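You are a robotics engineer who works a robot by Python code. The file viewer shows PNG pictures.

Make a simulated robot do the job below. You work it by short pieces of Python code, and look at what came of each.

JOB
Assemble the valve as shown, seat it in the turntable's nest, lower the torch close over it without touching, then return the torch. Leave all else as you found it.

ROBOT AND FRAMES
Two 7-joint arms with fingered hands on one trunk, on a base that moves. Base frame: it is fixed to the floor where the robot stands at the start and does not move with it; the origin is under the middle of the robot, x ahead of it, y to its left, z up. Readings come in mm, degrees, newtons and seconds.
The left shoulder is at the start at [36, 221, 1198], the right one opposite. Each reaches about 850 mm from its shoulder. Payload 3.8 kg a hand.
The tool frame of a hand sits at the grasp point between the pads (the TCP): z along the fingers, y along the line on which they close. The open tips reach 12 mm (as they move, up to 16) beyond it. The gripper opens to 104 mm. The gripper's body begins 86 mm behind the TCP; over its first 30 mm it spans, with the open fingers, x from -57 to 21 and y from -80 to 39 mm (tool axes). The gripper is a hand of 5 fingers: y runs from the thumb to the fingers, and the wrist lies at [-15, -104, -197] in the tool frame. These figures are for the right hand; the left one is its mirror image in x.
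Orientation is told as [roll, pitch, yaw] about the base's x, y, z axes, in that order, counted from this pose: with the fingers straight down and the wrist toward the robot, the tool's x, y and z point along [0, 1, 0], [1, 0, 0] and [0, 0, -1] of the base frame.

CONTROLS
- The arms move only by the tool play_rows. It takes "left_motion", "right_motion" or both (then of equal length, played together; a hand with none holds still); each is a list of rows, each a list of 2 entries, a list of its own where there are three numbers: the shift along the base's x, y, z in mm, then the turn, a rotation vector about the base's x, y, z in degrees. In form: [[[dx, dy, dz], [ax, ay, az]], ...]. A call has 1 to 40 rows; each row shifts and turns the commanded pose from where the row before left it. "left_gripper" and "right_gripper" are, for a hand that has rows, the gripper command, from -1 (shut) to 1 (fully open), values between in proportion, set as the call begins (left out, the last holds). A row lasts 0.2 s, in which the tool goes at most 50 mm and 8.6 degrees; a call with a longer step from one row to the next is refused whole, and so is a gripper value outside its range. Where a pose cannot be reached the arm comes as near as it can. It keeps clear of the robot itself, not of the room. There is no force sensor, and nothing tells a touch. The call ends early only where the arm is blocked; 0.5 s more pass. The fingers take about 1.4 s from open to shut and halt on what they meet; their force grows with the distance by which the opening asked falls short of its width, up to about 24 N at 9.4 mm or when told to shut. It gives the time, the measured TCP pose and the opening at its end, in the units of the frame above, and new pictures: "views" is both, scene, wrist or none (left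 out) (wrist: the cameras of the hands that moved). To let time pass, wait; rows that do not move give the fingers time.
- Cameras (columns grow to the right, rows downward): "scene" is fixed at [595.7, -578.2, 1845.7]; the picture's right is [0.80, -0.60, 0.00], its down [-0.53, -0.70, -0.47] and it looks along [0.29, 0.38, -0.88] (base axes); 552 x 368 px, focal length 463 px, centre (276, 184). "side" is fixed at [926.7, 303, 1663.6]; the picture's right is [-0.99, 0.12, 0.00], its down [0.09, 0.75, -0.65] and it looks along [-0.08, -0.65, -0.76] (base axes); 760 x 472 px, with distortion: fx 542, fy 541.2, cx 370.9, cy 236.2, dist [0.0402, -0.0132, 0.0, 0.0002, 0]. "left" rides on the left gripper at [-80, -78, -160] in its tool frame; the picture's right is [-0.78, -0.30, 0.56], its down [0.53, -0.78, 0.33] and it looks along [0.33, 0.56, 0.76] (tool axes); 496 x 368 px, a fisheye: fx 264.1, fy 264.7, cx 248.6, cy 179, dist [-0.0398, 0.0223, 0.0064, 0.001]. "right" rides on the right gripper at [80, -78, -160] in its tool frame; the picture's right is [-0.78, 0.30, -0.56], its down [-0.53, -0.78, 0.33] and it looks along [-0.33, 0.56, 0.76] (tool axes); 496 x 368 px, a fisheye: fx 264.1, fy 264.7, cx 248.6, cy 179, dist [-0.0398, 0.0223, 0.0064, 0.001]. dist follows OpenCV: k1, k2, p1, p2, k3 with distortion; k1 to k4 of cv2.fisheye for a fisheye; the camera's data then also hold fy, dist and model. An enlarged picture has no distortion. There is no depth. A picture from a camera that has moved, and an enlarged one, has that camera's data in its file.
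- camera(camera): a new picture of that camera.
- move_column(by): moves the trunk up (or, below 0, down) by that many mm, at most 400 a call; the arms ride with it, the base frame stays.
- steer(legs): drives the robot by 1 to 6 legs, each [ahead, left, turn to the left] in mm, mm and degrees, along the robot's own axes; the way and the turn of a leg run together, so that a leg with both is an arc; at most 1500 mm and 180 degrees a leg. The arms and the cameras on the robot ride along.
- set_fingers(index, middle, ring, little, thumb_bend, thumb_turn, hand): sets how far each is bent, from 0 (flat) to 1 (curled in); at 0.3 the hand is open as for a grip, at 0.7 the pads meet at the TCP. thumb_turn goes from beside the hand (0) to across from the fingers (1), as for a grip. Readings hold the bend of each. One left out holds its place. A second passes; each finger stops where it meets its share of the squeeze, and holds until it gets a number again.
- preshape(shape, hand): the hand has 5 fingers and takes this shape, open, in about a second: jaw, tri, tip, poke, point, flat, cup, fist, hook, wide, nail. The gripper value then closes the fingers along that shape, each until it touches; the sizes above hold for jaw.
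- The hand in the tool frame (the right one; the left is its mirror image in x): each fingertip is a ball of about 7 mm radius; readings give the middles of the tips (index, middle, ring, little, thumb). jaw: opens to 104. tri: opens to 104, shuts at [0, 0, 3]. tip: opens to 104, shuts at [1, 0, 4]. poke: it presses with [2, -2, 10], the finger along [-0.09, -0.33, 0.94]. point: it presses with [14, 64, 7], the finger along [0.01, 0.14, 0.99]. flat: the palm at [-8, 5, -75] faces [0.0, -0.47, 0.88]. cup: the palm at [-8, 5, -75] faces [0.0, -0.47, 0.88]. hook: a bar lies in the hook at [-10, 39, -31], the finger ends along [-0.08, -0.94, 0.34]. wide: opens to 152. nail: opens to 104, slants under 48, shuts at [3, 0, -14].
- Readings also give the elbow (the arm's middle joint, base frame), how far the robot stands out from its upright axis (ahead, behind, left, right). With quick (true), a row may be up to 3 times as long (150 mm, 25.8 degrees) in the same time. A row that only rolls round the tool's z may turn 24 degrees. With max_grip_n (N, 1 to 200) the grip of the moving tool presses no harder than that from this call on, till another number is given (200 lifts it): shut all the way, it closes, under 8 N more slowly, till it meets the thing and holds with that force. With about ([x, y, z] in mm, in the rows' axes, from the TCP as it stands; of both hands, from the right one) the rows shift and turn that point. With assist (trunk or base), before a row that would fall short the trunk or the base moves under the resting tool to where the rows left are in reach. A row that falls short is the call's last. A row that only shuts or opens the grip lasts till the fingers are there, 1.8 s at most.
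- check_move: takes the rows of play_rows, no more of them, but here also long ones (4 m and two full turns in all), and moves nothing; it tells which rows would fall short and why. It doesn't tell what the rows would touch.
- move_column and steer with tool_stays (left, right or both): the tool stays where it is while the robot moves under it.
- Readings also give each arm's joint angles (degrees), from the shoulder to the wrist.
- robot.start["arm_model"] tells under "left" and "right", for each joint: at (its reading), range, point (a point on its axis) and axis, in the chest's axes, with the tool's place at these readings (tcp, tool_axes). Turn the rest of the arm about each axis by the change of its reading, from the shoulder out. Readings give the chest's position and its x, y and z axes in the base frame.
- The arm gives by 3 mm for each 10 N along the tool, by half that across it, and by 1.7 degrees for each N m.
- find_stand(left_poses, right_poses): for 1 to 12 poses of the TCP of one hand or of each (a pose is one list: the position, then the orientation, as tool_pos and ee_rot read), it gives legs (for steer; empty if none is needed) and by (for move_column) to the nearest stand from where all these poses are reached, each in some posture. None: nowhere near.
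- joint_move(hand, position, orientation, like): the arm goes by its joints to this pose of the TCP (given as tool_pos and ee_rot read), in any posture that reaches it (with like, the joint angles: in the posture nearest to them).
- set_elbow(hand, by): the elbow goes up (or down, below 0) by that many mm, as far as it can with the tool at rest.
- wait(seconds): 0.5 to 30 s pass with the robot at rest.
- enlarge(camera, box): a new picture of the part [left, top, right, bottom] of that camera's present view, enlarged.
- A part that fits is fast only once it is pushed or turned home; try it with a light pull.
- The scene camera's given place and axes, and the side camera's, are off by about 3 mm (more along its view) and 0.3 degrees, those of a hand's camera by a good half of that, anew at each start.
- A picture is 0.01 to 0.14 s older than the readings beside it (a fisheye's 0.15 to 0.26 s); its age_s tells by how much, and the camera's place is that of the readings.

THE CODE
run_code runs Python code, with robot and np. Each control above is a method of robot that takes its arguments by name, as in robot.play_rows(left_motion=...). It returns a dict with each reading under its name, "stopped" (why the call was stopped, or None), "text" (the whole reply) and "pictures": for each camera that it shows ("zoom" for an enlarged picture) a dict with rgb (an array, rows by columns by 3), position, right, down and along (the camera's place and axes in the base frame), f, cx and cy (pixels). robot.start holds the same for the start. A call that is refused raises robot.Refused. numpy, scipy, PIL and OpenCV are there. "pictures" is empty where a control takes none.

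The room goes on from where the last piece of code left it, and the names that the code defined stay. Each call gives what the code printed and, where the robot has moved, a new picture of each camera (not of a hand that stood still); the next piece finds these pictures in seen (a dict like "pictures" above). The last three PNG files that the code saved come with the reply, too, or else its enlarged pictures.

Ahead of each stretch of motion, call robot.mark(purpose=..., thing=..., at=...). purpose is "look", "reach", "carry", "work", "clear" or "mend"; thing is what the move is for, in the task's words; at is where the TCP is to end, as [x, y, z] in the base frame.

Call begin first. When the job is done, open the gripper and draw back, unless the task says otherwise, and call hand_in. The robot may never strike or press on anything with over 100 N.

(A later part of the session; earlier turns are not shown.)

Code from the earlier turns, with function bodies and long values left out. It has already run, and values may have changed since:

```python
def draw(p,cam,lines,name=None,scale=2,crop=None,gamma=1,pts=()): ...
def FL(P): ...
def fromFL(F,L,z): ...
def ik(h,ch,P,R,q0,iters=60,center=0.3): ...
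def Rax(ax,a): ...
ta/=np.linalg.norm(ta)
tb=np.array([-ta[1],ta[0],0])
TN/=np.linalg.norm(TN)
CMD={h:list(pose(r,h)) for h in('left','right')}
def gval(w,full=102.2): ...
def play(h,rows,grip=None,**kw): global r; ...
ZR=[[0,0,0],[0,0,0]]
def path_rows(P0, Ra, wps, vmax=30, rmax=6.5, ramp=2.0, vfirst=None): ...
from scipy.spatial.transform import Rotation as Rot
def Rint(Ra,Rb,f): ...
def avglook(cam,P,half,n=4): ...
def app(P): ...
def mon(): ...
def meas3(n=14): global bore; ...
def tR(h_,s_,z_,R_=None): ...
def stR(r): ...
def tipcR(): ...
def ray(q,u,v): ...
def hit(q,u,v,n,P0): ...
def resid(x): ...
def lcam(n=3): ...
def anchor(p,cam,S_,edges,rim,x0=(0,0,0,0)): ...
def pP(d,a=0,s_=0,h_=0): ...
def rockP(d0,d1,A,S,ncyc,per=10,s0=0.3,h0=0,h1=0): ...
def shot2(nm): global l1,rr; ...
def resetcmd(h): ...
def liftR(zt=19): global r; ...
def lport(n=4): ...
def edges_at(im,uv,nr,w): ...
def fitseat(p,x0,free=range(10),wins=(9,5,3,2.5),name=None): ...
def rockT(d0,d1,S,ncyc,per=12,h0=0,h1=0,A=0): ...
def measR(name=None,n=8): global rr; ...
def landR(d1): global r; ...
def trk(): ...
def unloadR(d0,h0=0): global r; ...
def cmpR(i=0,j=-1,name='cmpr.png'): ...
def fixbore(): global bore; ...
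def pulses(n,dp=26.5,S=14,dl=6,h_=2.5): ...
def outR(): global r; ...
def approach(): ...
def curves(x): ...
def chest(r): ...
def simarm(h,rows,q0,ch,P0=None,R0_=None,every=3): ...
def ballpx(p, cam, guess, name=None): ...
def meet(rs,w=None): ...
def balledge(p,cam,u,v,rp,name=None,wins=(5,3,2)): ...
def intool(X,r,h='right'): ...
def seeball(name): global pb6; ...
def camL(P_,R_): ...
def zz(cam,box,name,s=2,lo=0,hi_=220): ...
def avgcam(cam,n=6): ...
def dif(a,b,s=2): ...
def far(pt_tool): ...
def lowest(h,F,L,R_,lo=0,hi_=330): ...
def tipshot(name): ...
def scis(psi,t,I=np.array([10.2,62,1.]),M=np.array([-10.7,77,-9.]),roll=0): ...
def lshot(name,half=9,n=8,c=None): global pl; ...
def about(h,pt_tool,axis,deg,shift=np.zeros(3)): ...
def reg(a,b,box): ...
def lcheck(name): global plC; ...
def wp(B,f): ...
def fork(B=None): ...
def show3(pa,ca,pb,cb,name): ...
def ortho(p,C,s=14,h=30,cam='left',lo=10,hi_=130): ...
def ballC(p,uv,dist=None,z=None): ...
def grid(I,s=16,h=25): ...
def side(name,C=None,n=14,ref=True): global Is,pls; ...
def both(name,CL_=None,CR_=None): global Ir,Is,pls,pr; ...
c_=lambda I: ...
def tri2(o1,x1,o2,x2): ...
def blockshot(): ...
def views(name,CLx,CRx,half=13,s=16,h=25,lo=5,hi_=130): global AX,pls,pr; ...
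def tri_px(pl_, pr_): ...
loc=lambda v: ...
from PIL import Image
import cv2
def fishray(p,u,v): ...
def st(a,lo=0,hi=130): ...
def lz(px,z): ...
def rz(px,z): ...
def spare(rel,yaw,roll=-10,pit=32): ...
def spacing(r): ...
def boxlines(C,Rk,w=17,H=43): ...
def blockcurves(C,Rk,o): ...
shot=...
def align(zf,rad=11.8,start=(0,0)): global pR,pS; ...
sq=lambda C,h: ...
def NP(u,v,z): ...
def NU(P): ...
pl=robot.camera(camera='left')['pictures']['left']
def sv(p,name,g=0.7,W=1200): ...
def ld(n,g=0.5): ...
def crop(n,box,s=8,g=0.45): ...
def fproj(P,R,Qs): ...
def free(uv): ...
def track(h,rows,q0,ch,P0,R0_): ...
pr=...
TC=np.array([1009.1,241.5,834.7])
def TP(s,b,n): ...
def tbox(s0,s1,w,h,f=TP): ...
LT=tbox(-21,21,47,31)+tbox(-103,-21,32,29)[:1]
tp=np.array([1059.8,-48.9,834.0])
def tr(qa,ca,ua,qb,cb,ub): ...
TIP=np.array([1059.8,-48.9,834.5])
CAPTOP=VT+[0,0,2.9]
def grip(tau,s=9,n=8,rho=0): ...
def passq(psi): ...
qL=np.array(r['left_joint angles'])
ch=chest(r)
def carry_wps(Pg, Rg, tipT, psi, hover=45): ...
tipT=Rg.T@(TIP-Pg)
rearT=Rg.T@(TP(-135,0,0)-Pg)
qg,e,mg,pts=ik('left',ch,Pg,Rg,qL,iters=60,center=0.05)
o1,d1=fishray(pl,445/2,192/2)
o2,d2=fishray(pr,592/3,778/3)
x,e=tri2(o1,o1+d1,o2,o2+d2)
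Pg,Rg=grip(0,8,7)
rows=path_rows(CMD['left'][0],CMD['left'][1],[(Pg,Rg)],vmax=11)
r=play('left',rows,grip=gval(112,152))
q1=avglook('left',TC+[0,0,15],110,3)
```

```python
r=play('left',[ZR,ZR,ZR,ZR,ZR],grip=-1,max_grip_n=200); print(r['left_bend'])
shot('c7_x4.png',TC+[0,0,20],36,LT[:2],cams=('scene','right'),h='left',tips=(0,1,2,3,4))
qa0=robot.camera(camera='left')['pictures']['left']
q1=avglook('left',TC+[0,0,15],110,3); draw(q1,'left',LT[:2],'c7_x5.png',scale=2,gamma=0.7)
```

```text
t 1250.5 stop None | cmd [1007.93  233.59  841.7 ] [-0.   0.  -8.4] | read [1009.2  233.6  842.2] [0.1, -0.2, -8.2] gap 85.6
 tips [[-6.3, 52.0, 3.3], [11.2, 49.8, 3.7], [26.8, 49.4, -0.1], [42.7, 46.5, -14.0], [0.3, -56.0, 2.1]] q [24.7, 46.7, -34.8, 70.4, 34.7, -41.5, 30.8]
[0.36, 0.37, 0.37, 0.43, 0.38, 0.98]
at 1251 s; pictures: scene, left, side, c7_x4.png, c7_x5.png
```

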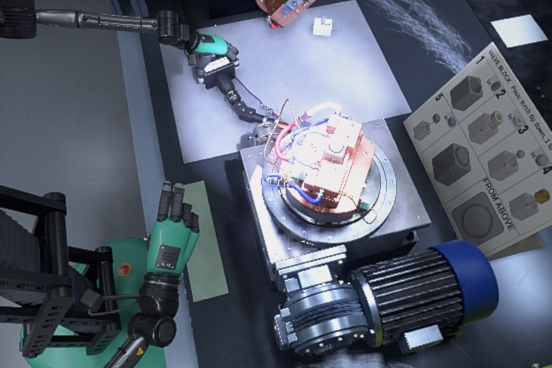

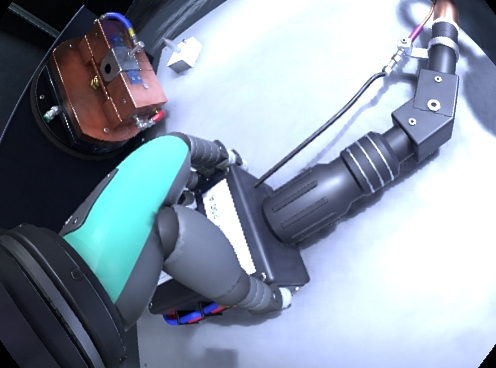

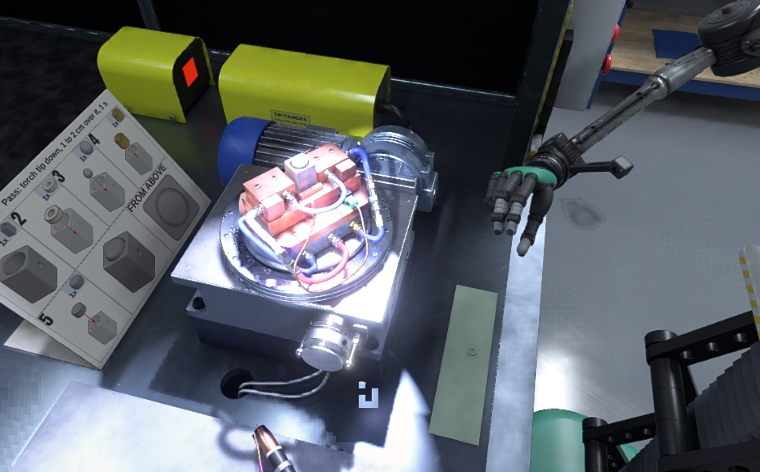

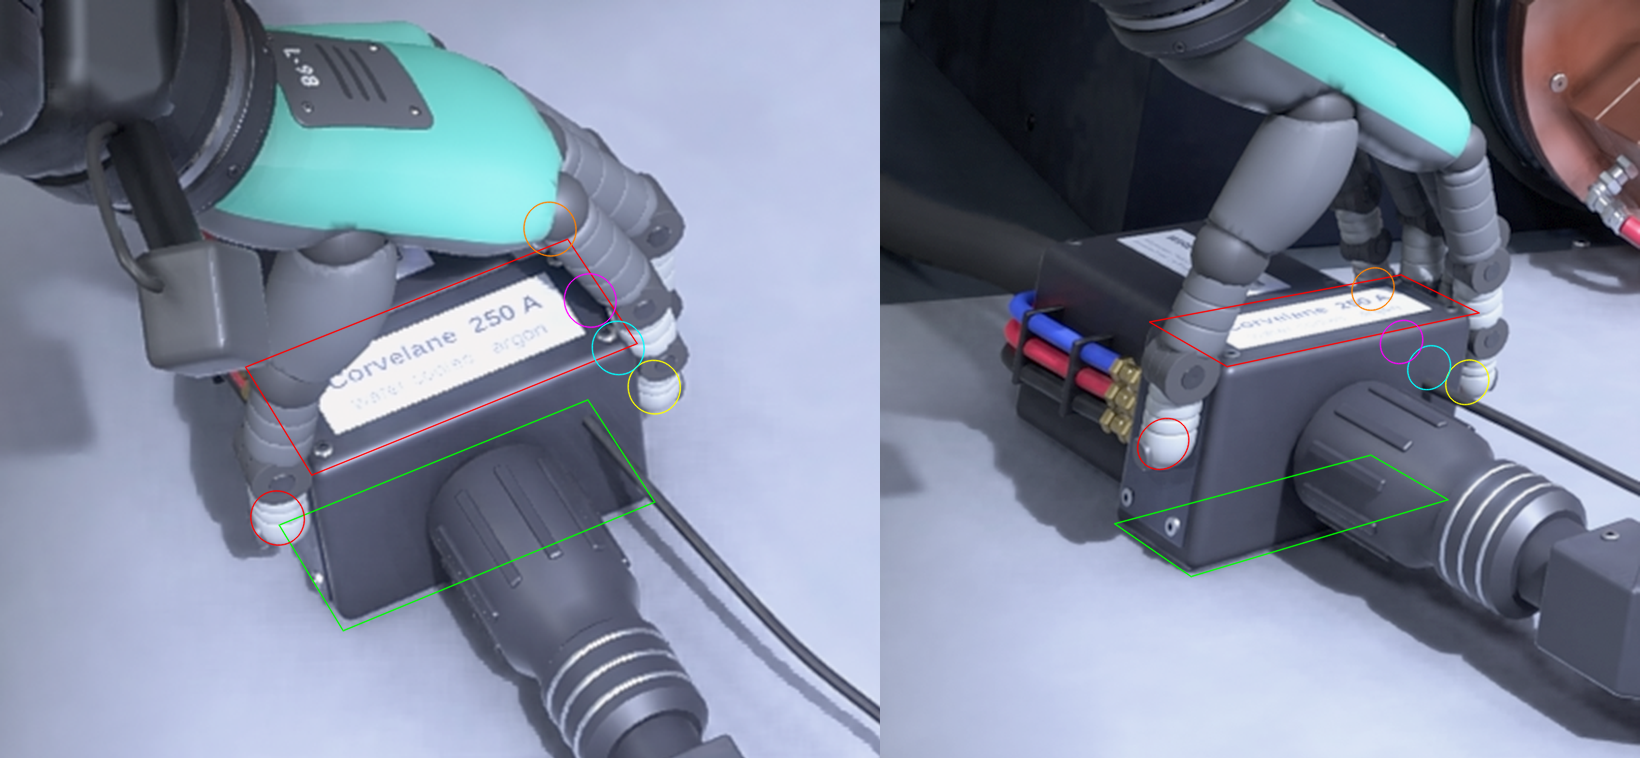

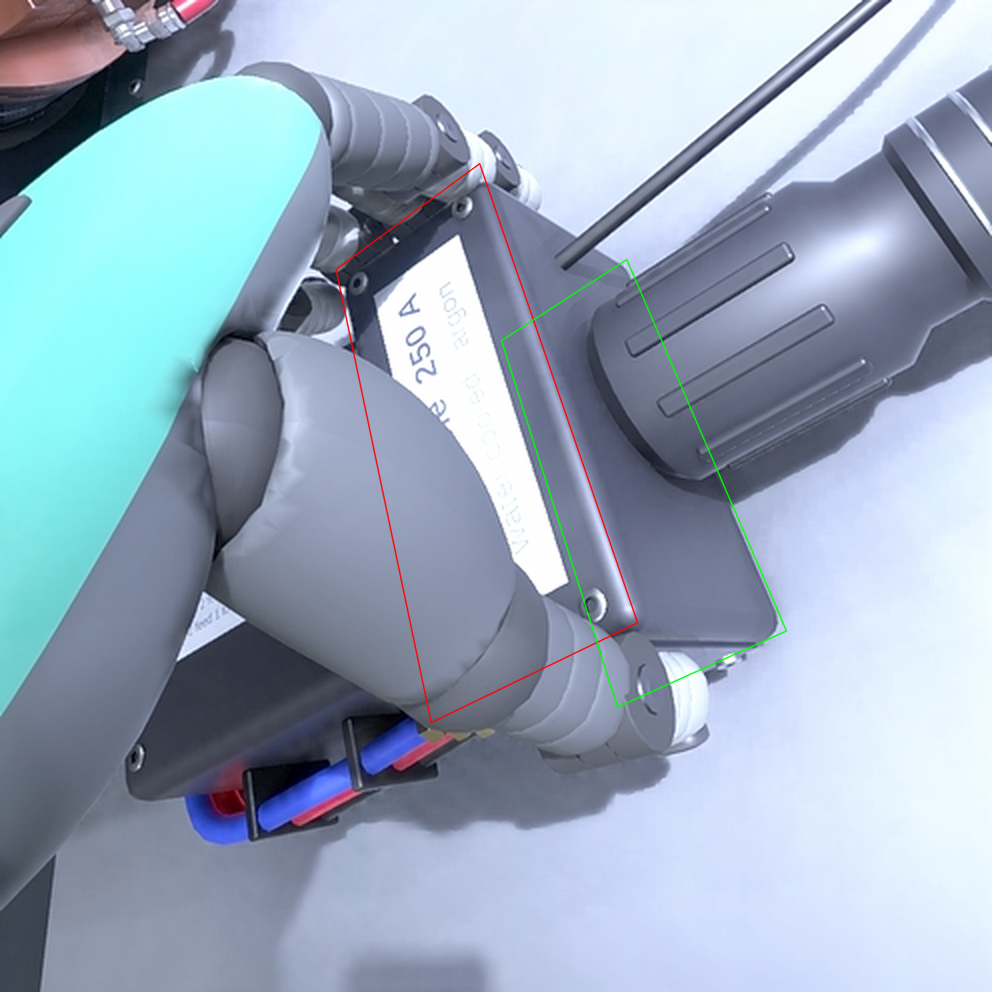

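```python
robot.mark(purpose="carry",thing="torch, tip down over the valve",at=[880,-342,1442])
r=play('left',[[[0,0,2],[0,0,0]],[[0,0,3],[0,0,0]],[[0,0,4],[0,0,0]],[[0,0,3],[0,0,0]]]); print(r['left_bend'])
shot('c7_x6.png',TC+50*ta+[0,0,20],62,LT[:2],cams=('scene','right'),h='left',tips=())
qa1=robot.camera(camera='left')['pictures']['left']
def cmp(a_,b_,name):
    A=cv2.resize(a_['rgb'],None,fx=2.5,fy=2.5,interpolation=cv2.INTER_CUBIC); B=cv2.resize(b_['rgb'],None,fx=2.5,fy=2.5,interpolation=cv2.INTER_CUBIC)
    g=lambda x:(255*(x.mean(2)/255.)**0.6).astype(np.uint8)
    Image.fromarray(np.dstack([g(A),g(B),g(B)])).save(name)
cmp(qa0,qa1,'c7_x7.png')
```

```text
t 1251.8 stop None | cmd [1007.93  233.59  853.7 ] [-0.   0.  -8.4] | read [1007.6  235.5  845.6] [-0.1, 0.1, -8.3] gap 98.4
 tips [[-5.5, 53.2, 4.4], [11.2, 49.8, 3.7], [28.4, 49.2, 1.7], [43.0, 42.8, -12.7], [-1.6, -56.6, 2.2]] q [24.2, 47.6, -34.4, 72.0, 35.3, -42.3, 30.9]
[0.35, 0.37, 0.37, 0.45, 0.37, 0.97]
at 1252 s; pictures: scene, left, side, c7_x6.png, c7_x7.png
```

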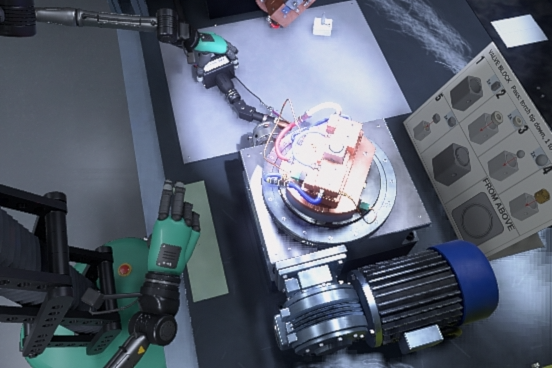

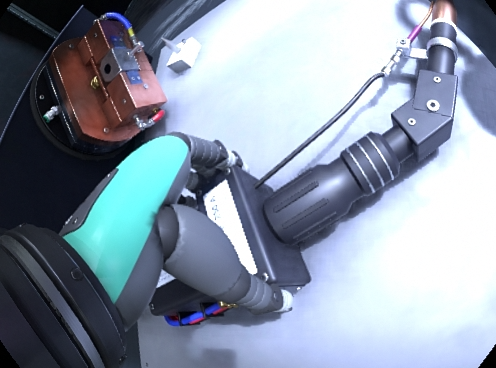

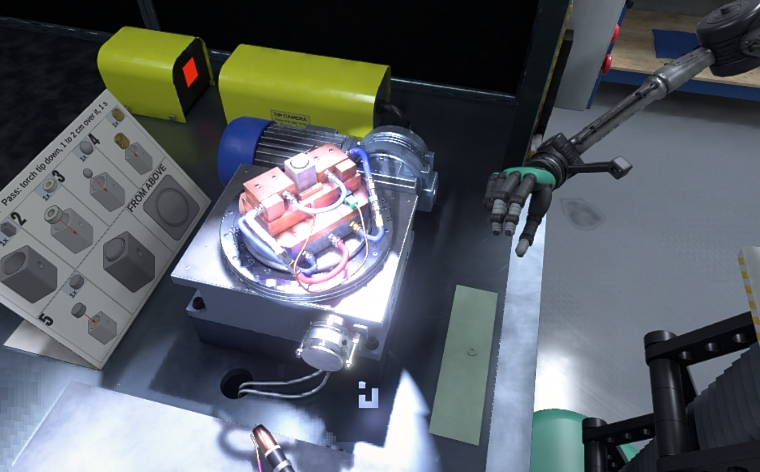

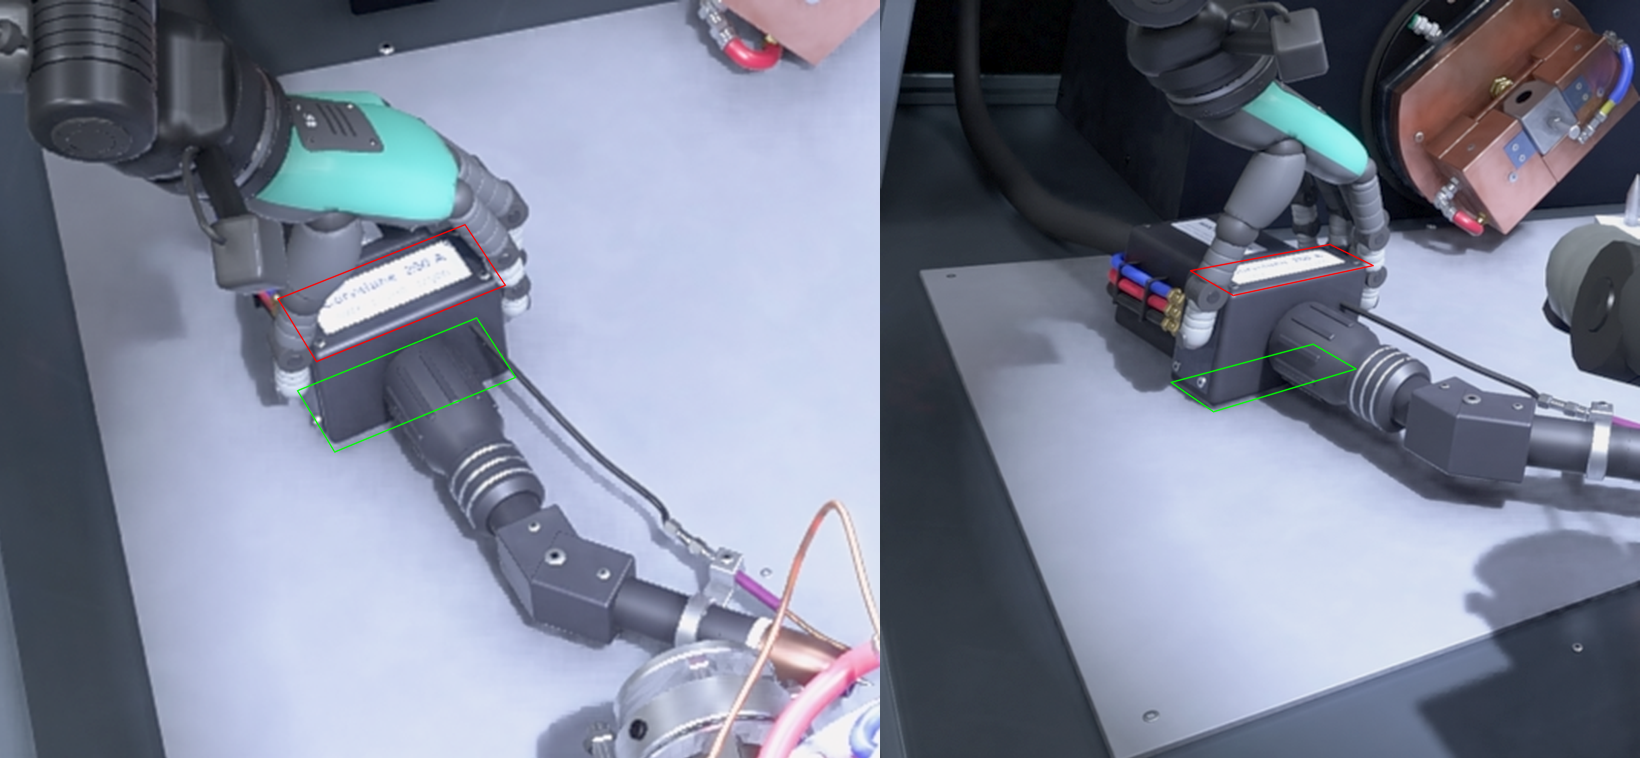

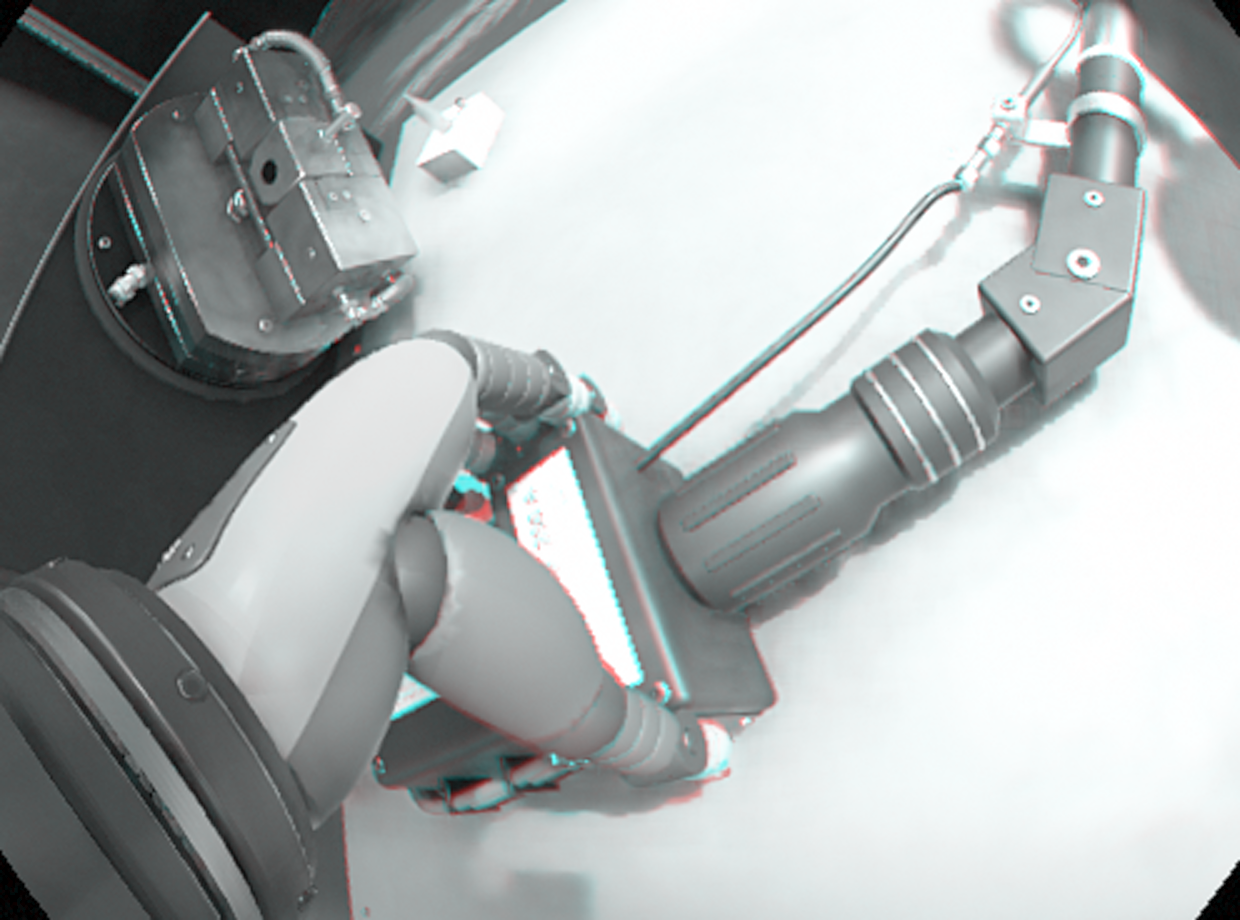

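```python
rr0=robot.camera(camera='side'); print({k:rr0.get(k) for k in ('left_tool_pos','left_ee_rot','chest position','chest axes','left_finger_gap')})
q4=avglook('side',tp+[0,15,0],22,5); q3b=avglook('right',TC,26,5); q2b=avglook('scene',TC,34,5)
ims=[draw(q4,'side',[np.array([tp,tp-60*TN])],scale=760/473,pts=[tp])[:758,200:-200],draw(q2b,'scene',LT[:2],scale=760/368,gamma=0.6)[:758,150:-150],draw(q3b,'right',LT[:2],scale=760/496,gamma=0.6)[:758]]
Image.fromarray(np.hstack(ims)).save('c7_x8.png'); print(r['text'])
```

```text
{'left_tool_pos': None, 'left_ee_rot': None, 'chest position': None, 'chest axes': None, 'left_finger_gap': None}
clock: 1251.8
left_tool_pos: [1007.6, 235.5, 845.6]
left_ee_rot: [-0.1, 0.1, -8.3]
left_finger_gap: 98.4
left_shape: wide
left_bend: [0.35, 0.37, 0.37, 0.45, 0.37, 0.97]
left_fingertips: [[-5.5, 53.2, 4.4], [11.2, 49.8, 3.7], [28.4, 49.2, 1.7], [43.0, 42.8, -12.7], [-1.6, -56.6, 2.2]]
left_joint angles: [24.2, 47.6, -34.4, 72.0, 35.3, -42.3, 30.9]
left_elbow: [617.6, 399.0, 1139.6]
right_tool_pos: [666.9, -163.5, 1086.7]
right_ee_rot: [45.8, -56.6, 9.2]
right_finger_gap: 52.8
right_shape: tri
right_bend: [0.49, 0.49, 0.95, 0.96, 0.49, 1.0]
right_fingertips: [[9.3, 34.0, 3.8], [-7.8, 34.6, 3.9], [-25.2, -7.6, -55.3], [-36.2, -7.6, -61.8], [-0.6, -35.6, 3.1]]
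right_joint angles: [19.0, 68.7, -55.6, 113.7, 19.5, 39.3, 56.8]
right_elbow: [244.9, -432.0, 1205.6]
left joints allow a turn about the tool's z of: [60.0, -90.0]
trunk travel left (down, up): [-394.0, 63.0]
robot x, y, heading: [355.4, 46.9, -21.3]
stands out: [612.0, 353.0, 497.0, 557.0]
chest position: [332.0, 53.5, 1323.7]
chest axes: [[0.932, -0.3623, -0.0138], [0.3623, 0.9321, -0.0015], [0.0134, -0.0036, 0.9999]]
at 1252 s; pictures: none, as the robot has not moved
```

View /workdir/runs/start0/c7_x8.png

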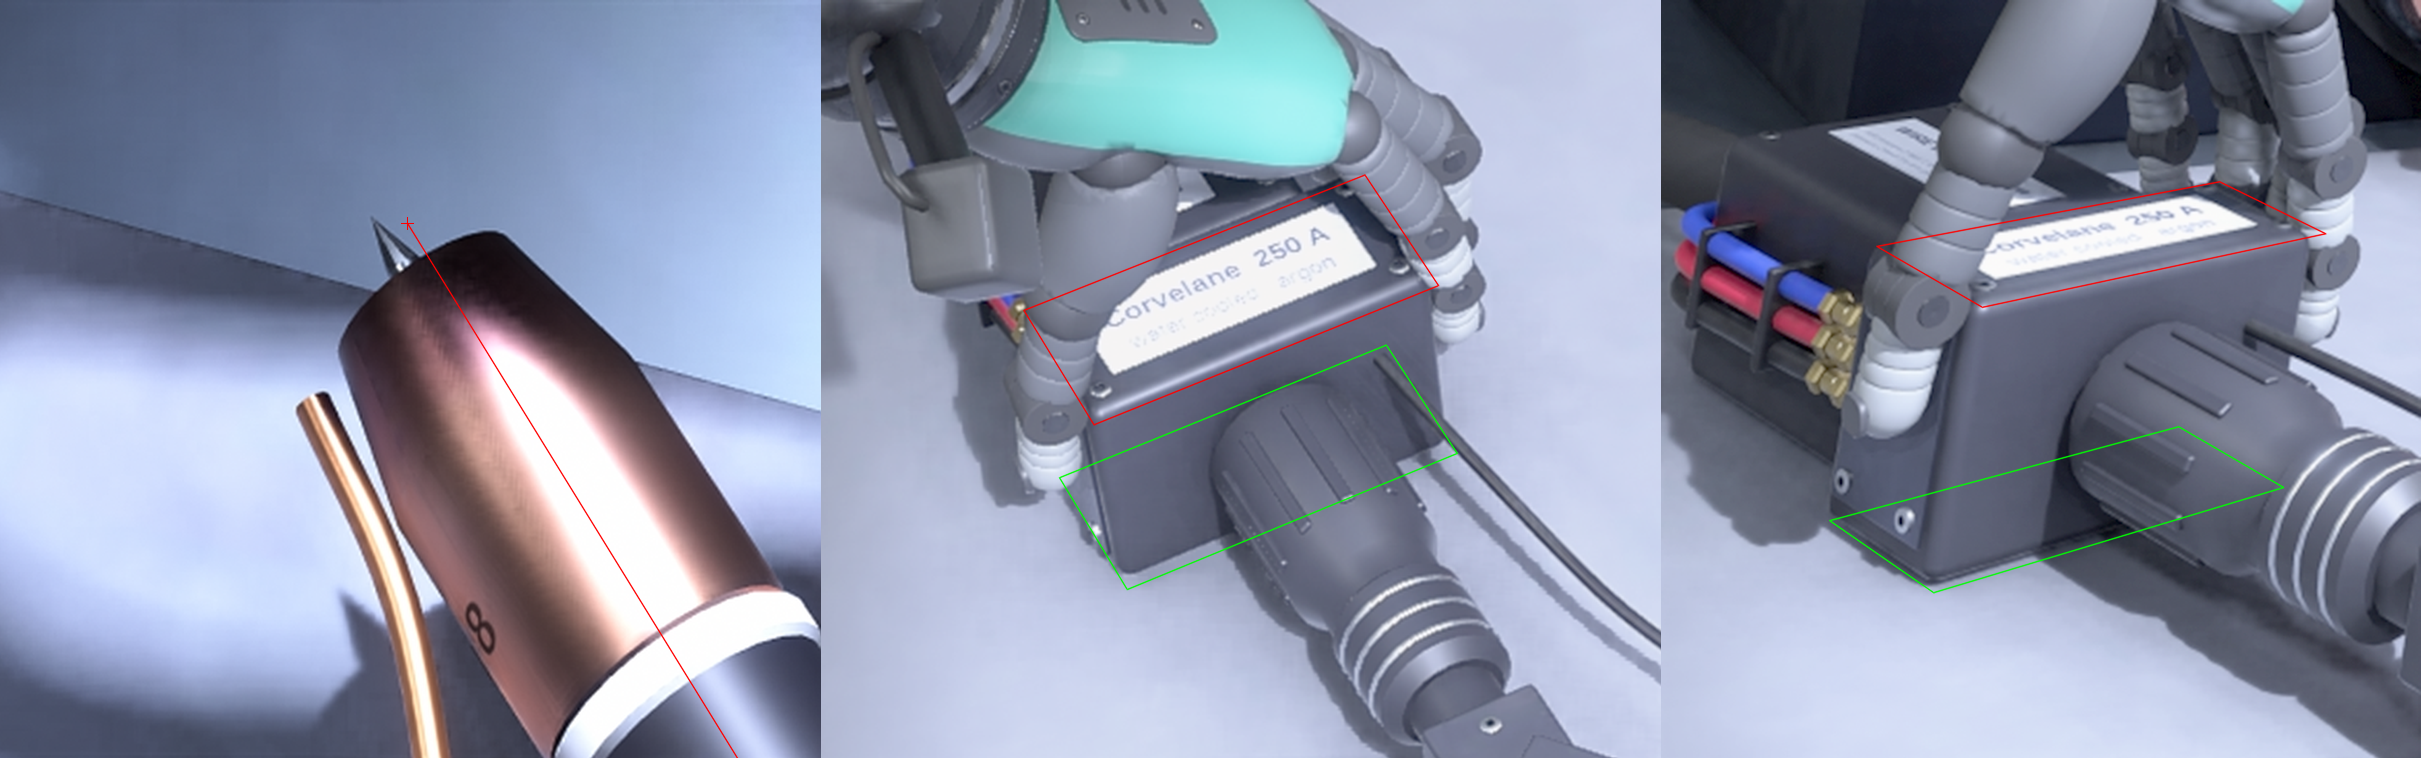

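```python
r=play('left',[[[0,0,3],[0,0,0]],[[0,0,4],[0,0,0]],[[0,0,5],[0,0,0]],[[0,0,3],[0,0,0]]]); print(r['left_bend'],chest(r))
shot('c7_x9.png',TC+50*ta+[0,0,20],62,LT[:2],cams=('scene','right'),h='left',tips=())
qa2=robot.camera(camera='left')['pictures']['left']; cmp(qa0,qa2,'c7_x10.png')
```

```text
t 1253.7 stop None | cmd [1007.93  233.59  868.7 ] [-0.   0.  -8.4] | read [1009.   233.4  868.5] [-0.3, 0.0, -8.3] gap 98.2
 tips [[-5.4, 52.9, 2.9], [10.3, 50.1, 4.4], [27.1, 49.8, -0.8], [43.0, 42.8, -12.7], [-1.3, -54.7, 2.3]] q [24.1, 49.7, -33.3, 76.1, 36.4, -45.3, 31.7]
[0.36, 0.37, 0.37, 0.45, 0.38, 0.97] (array([ 332.2,   53.5, 1323.8]), array([[ 0.93,  0.36,  0.01],
       [-0.36,  0.93, -0.  ],
       [-0.01, -0.  ,  1.  ]]))
at 1254 s; pictures: scene, left, side, c7_x9.png, c7_x10.png
```

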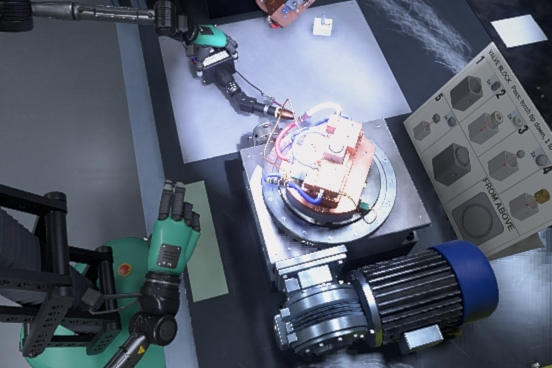

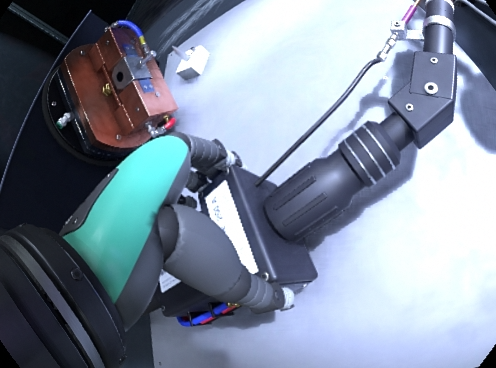

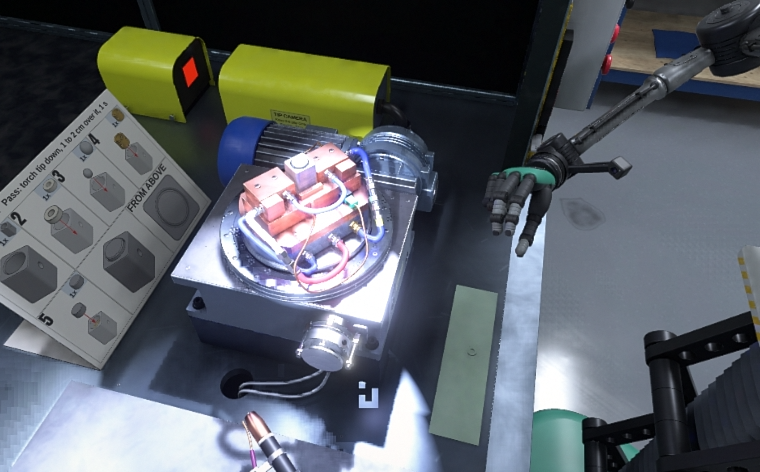

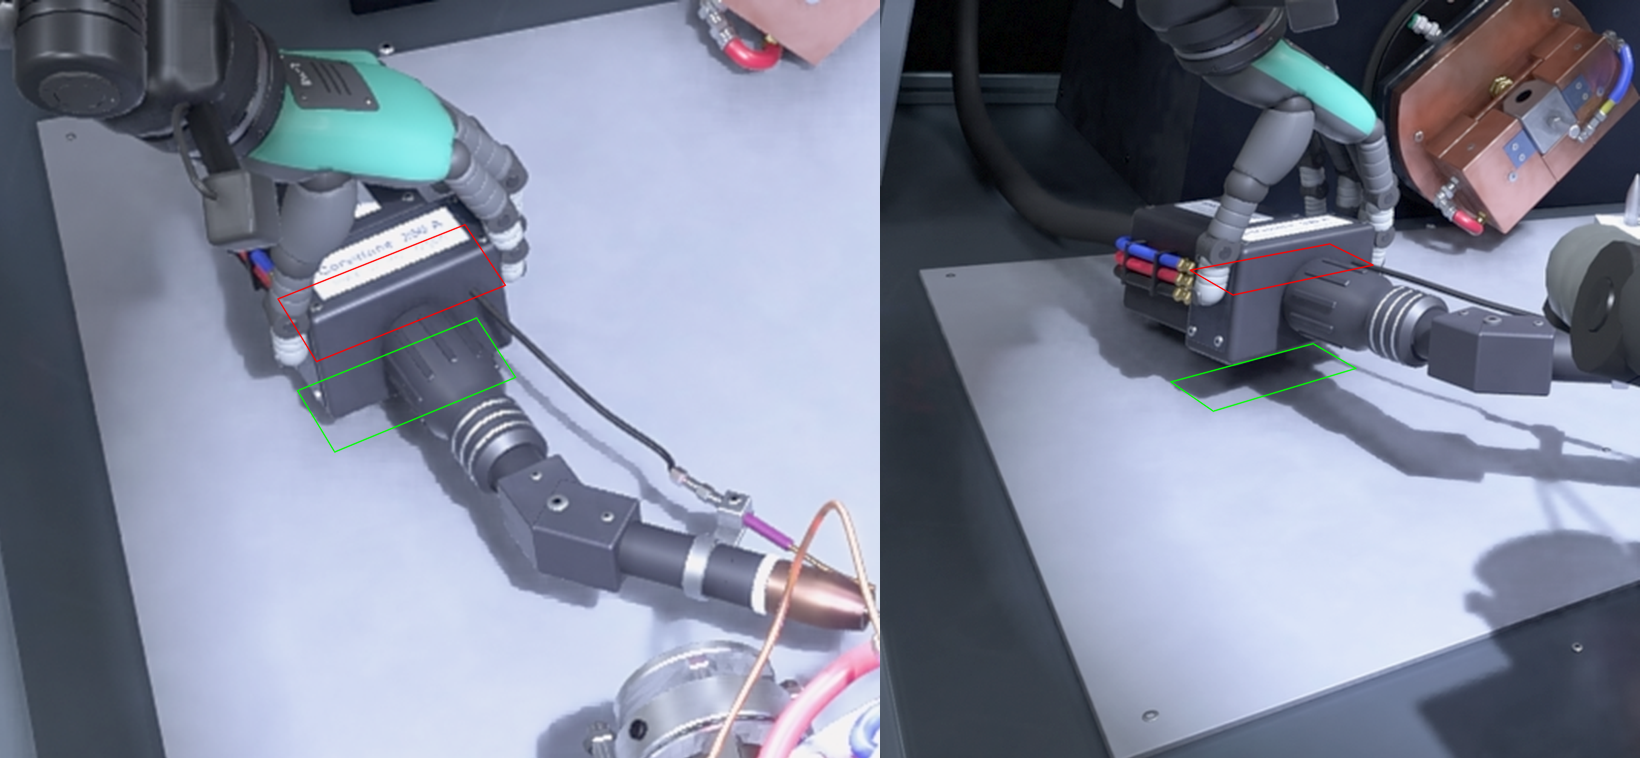

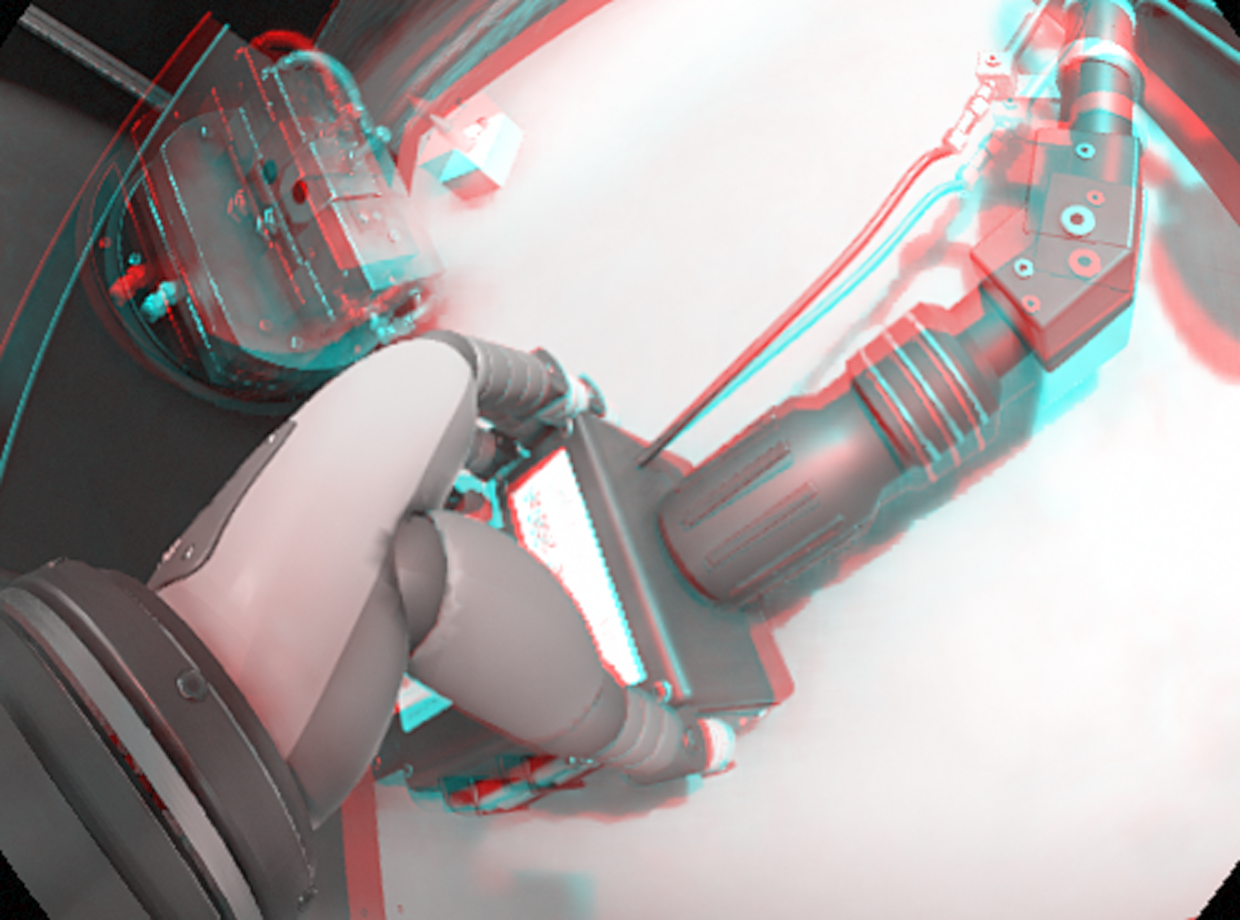

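```python
tg=tp+[5,0,60]
q4=avglook('side',tg,26,3); q2b=avglook('scene',tg,22,3); q3b=avglook('right',TP(-90,-20,10),34,5)
sv(q4,'c7_y1.png',1,760); sv(q2b,'c7_y2.png',1,1104); sv(q3b,'c7_y3.png',0.55,1240)
```

```text
at 1254 s; pictures: c7_y1.png, c7_y2.png, c7_y3.png
```

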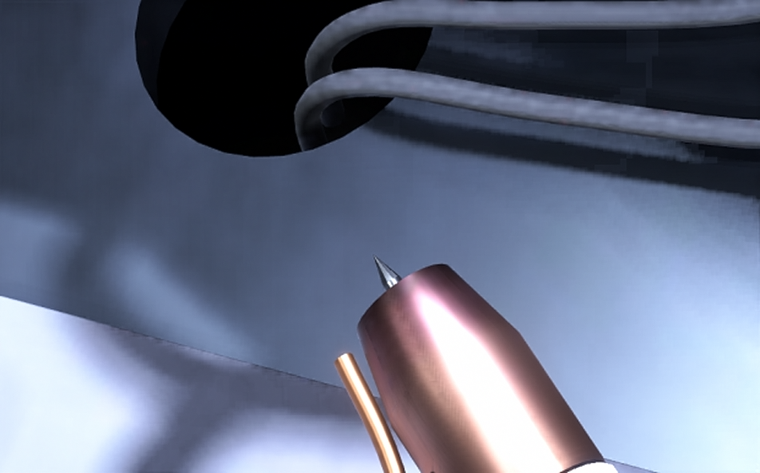

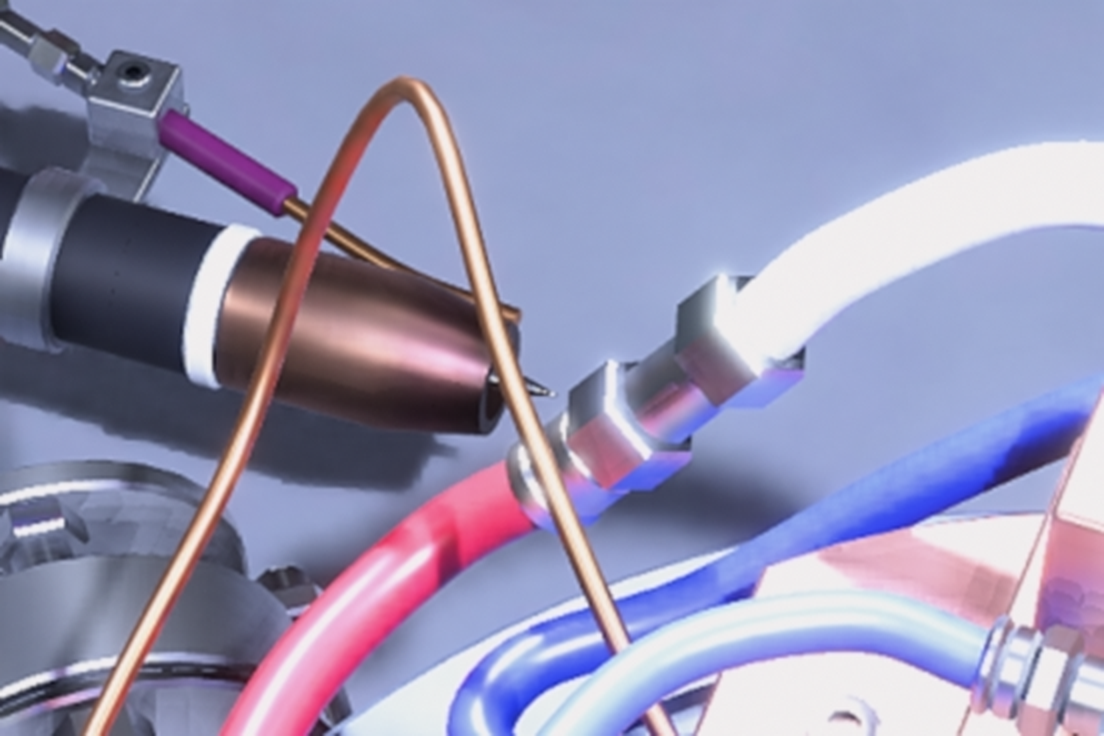

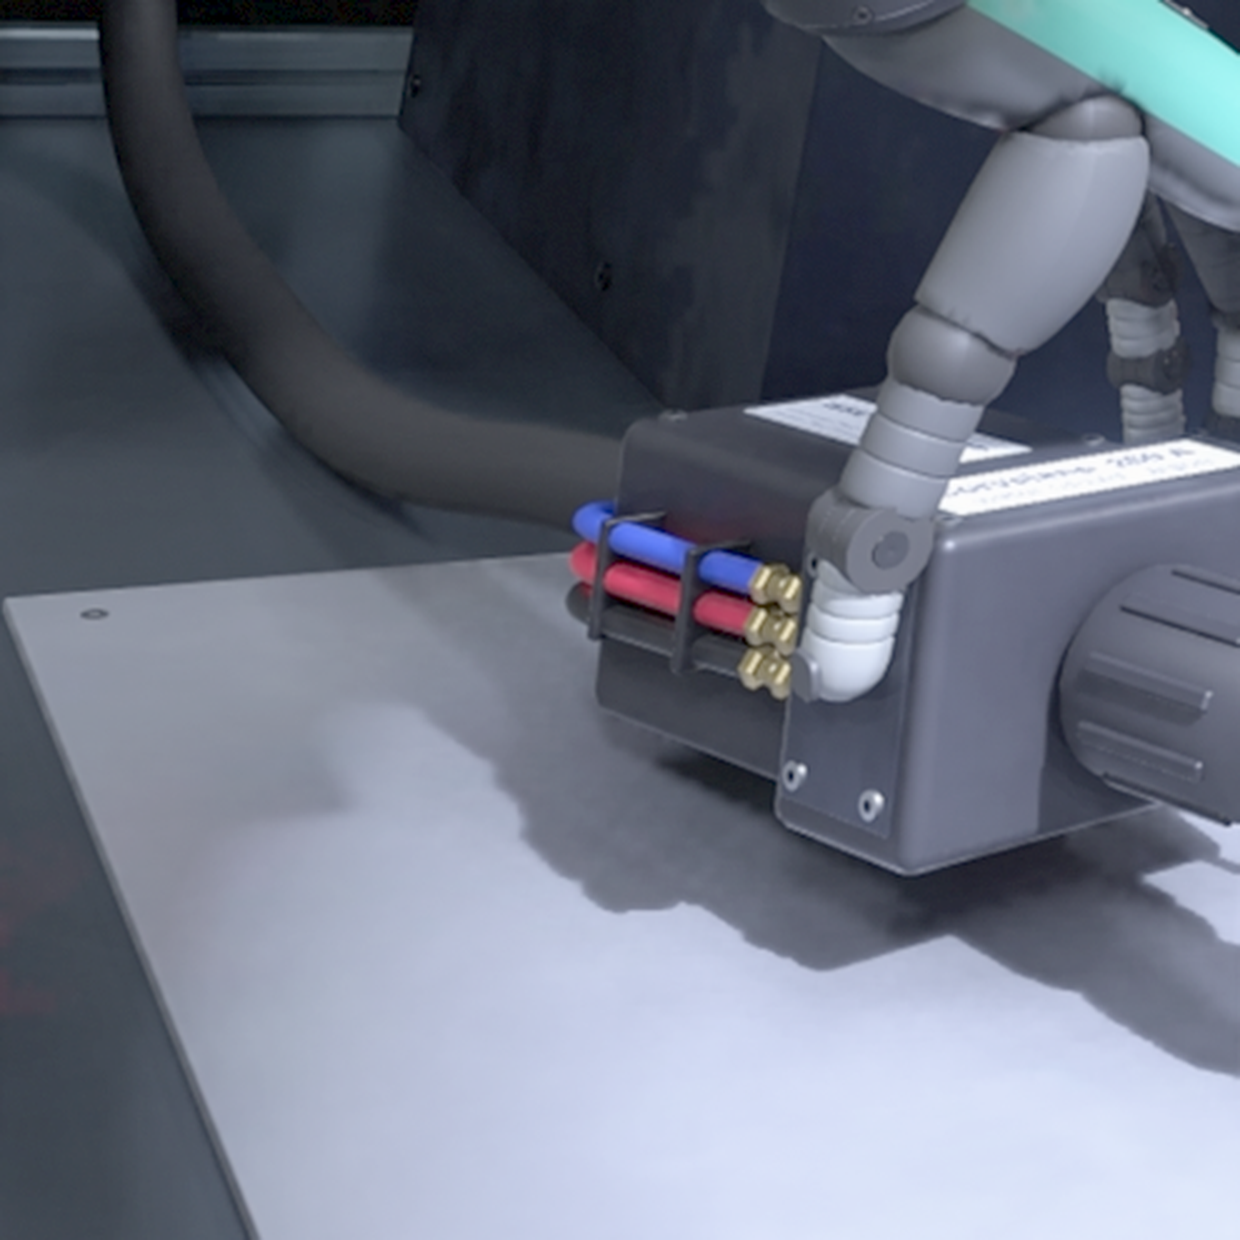

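```python
x,e=tr(q4,'side',(374,255),q2b,'scene',(556/2,395/2)); print('tip',x,e); P_=CMD['left'][0]
v=x-(TC+[0,0,27]); print('s,b,n',v@ta,v@tb,v[2],'pitch',np.degrees(np.arctan2(v[2],v@ta)))
r=robot.wait(seconds=2); print(r['left_fingertips'],r['left_tool_pos'],r['left_ee_rot'],r['left_finger_gap'],r['chest axes'])
q4n=avglook('side',tg,26,3)
Image.fromarray(np.hstack([q4['rgb'],q4n['rgb']])).save('c7_y4.png')
```

```text
tip [1066.09  -48.7   887.77] 0.10993117792648915
s,b,n 278.7623771992972 98.76292450055007 26.074082975163492 pitch 5.343622502056218
[[-5.4, 52.9, 2.9], [10.3, 50.1, 4.4], [27.1, 49.8, -0.8], [43.0, 42.8, -12.7], [-1.3, -54.7, 2.3]] [1009.0, 233.3, 868.3] [-0.3, 0.0, -8.3] 98.2 [[0.9319, -0.3624, -0.0139], [0.3624, 0.932, -0.0016], [0.0135, -0.0035, 0.9999]]
at 1256 s; pictures: scene, side, c7_y4.png
```

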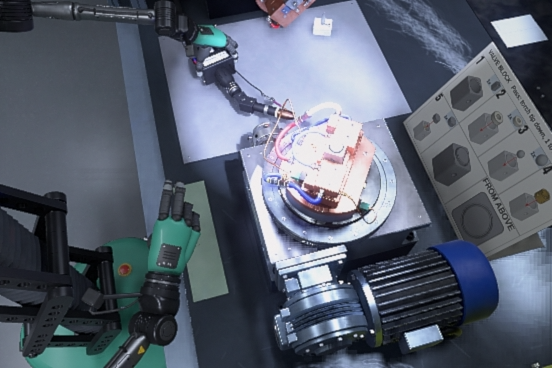

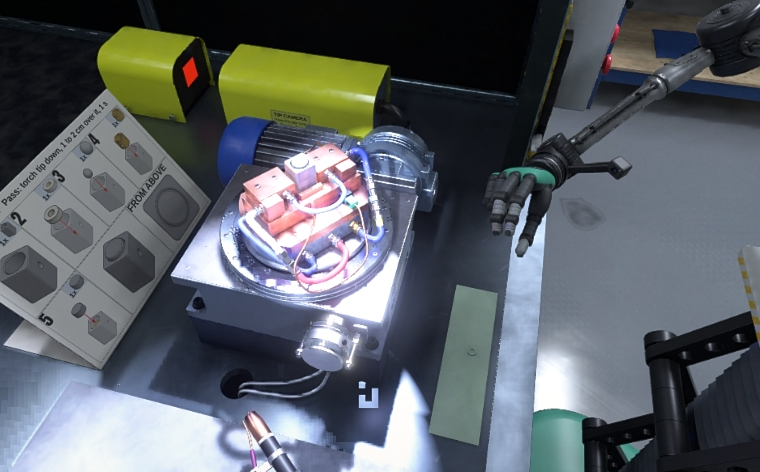

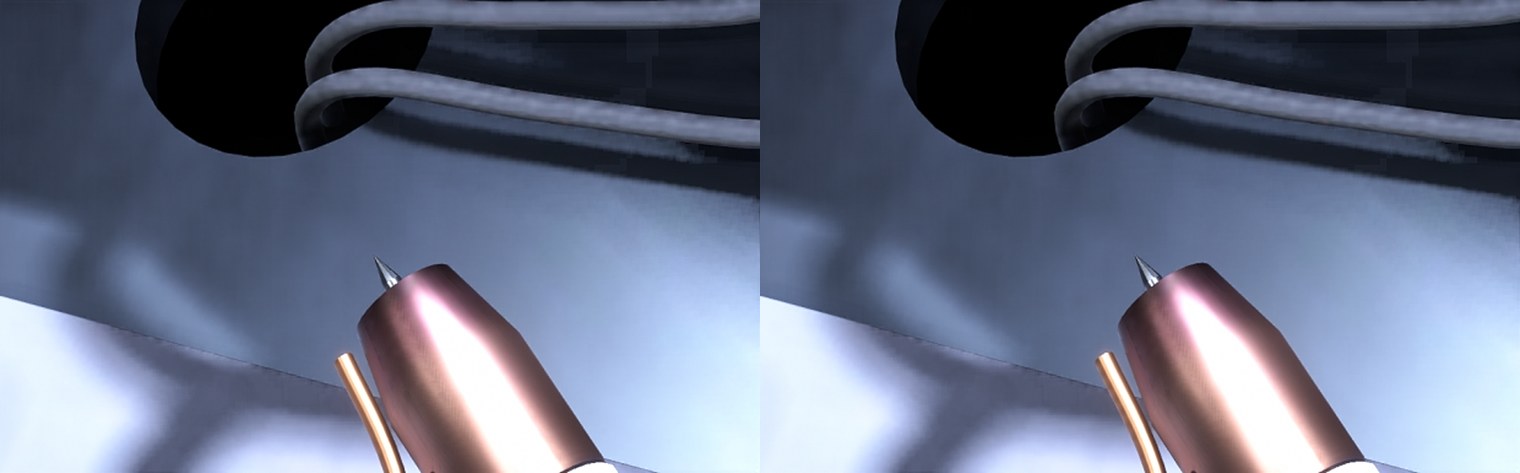

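```python
qa2=robot.camera(camera='left')['pictures']['left']
rows=path_rows(CMD['left'][0],CMD['left'][1],[(CMD['left'][0]+[0,0,45],Rax(tb,3)@Rg)],vmax=8)
r=play('left',rows); print(r['left_bend'],r['chest axes'])
shot('c7_y5.png',TC-30*ta+[0,0,60],72,[],cams=('scene','right'),h='left',tips=())
qa3=robot.camera(camera='left')['pictures']['left']; cmp(qa2,qa3,'c7_y6.png')
```

```text
t 1257.6 stop None | cmd [1007.93  233.59  913.7 ] [ 3.  -0.  -8.4] | read [1010.7  234.7  914.5] [3.1, 0.0, -8.2] gap 97.8
 tips [[-5.4, 52.9, 2.9], [8.0, 49.6, 4.1], [27.1, 49.8, -0.8], [43.0, 42.8, -12.7], [-2.2, -54.9, 2.2]] q [25.8, 52.8, -32.9, 82.9, 34.7, -53.1, 33.7]
[0.36, 0.37, 0.38, 0.45, 0.37, 0.97] [[0.9319, -0.3624, -0.0133], [0.3624, 0.932, -0.0016], [0.013, -0.0034, 0.9999]]
at 1258 s; pictures: scene, left, side, c7_y5.png, c7_y6.png
```

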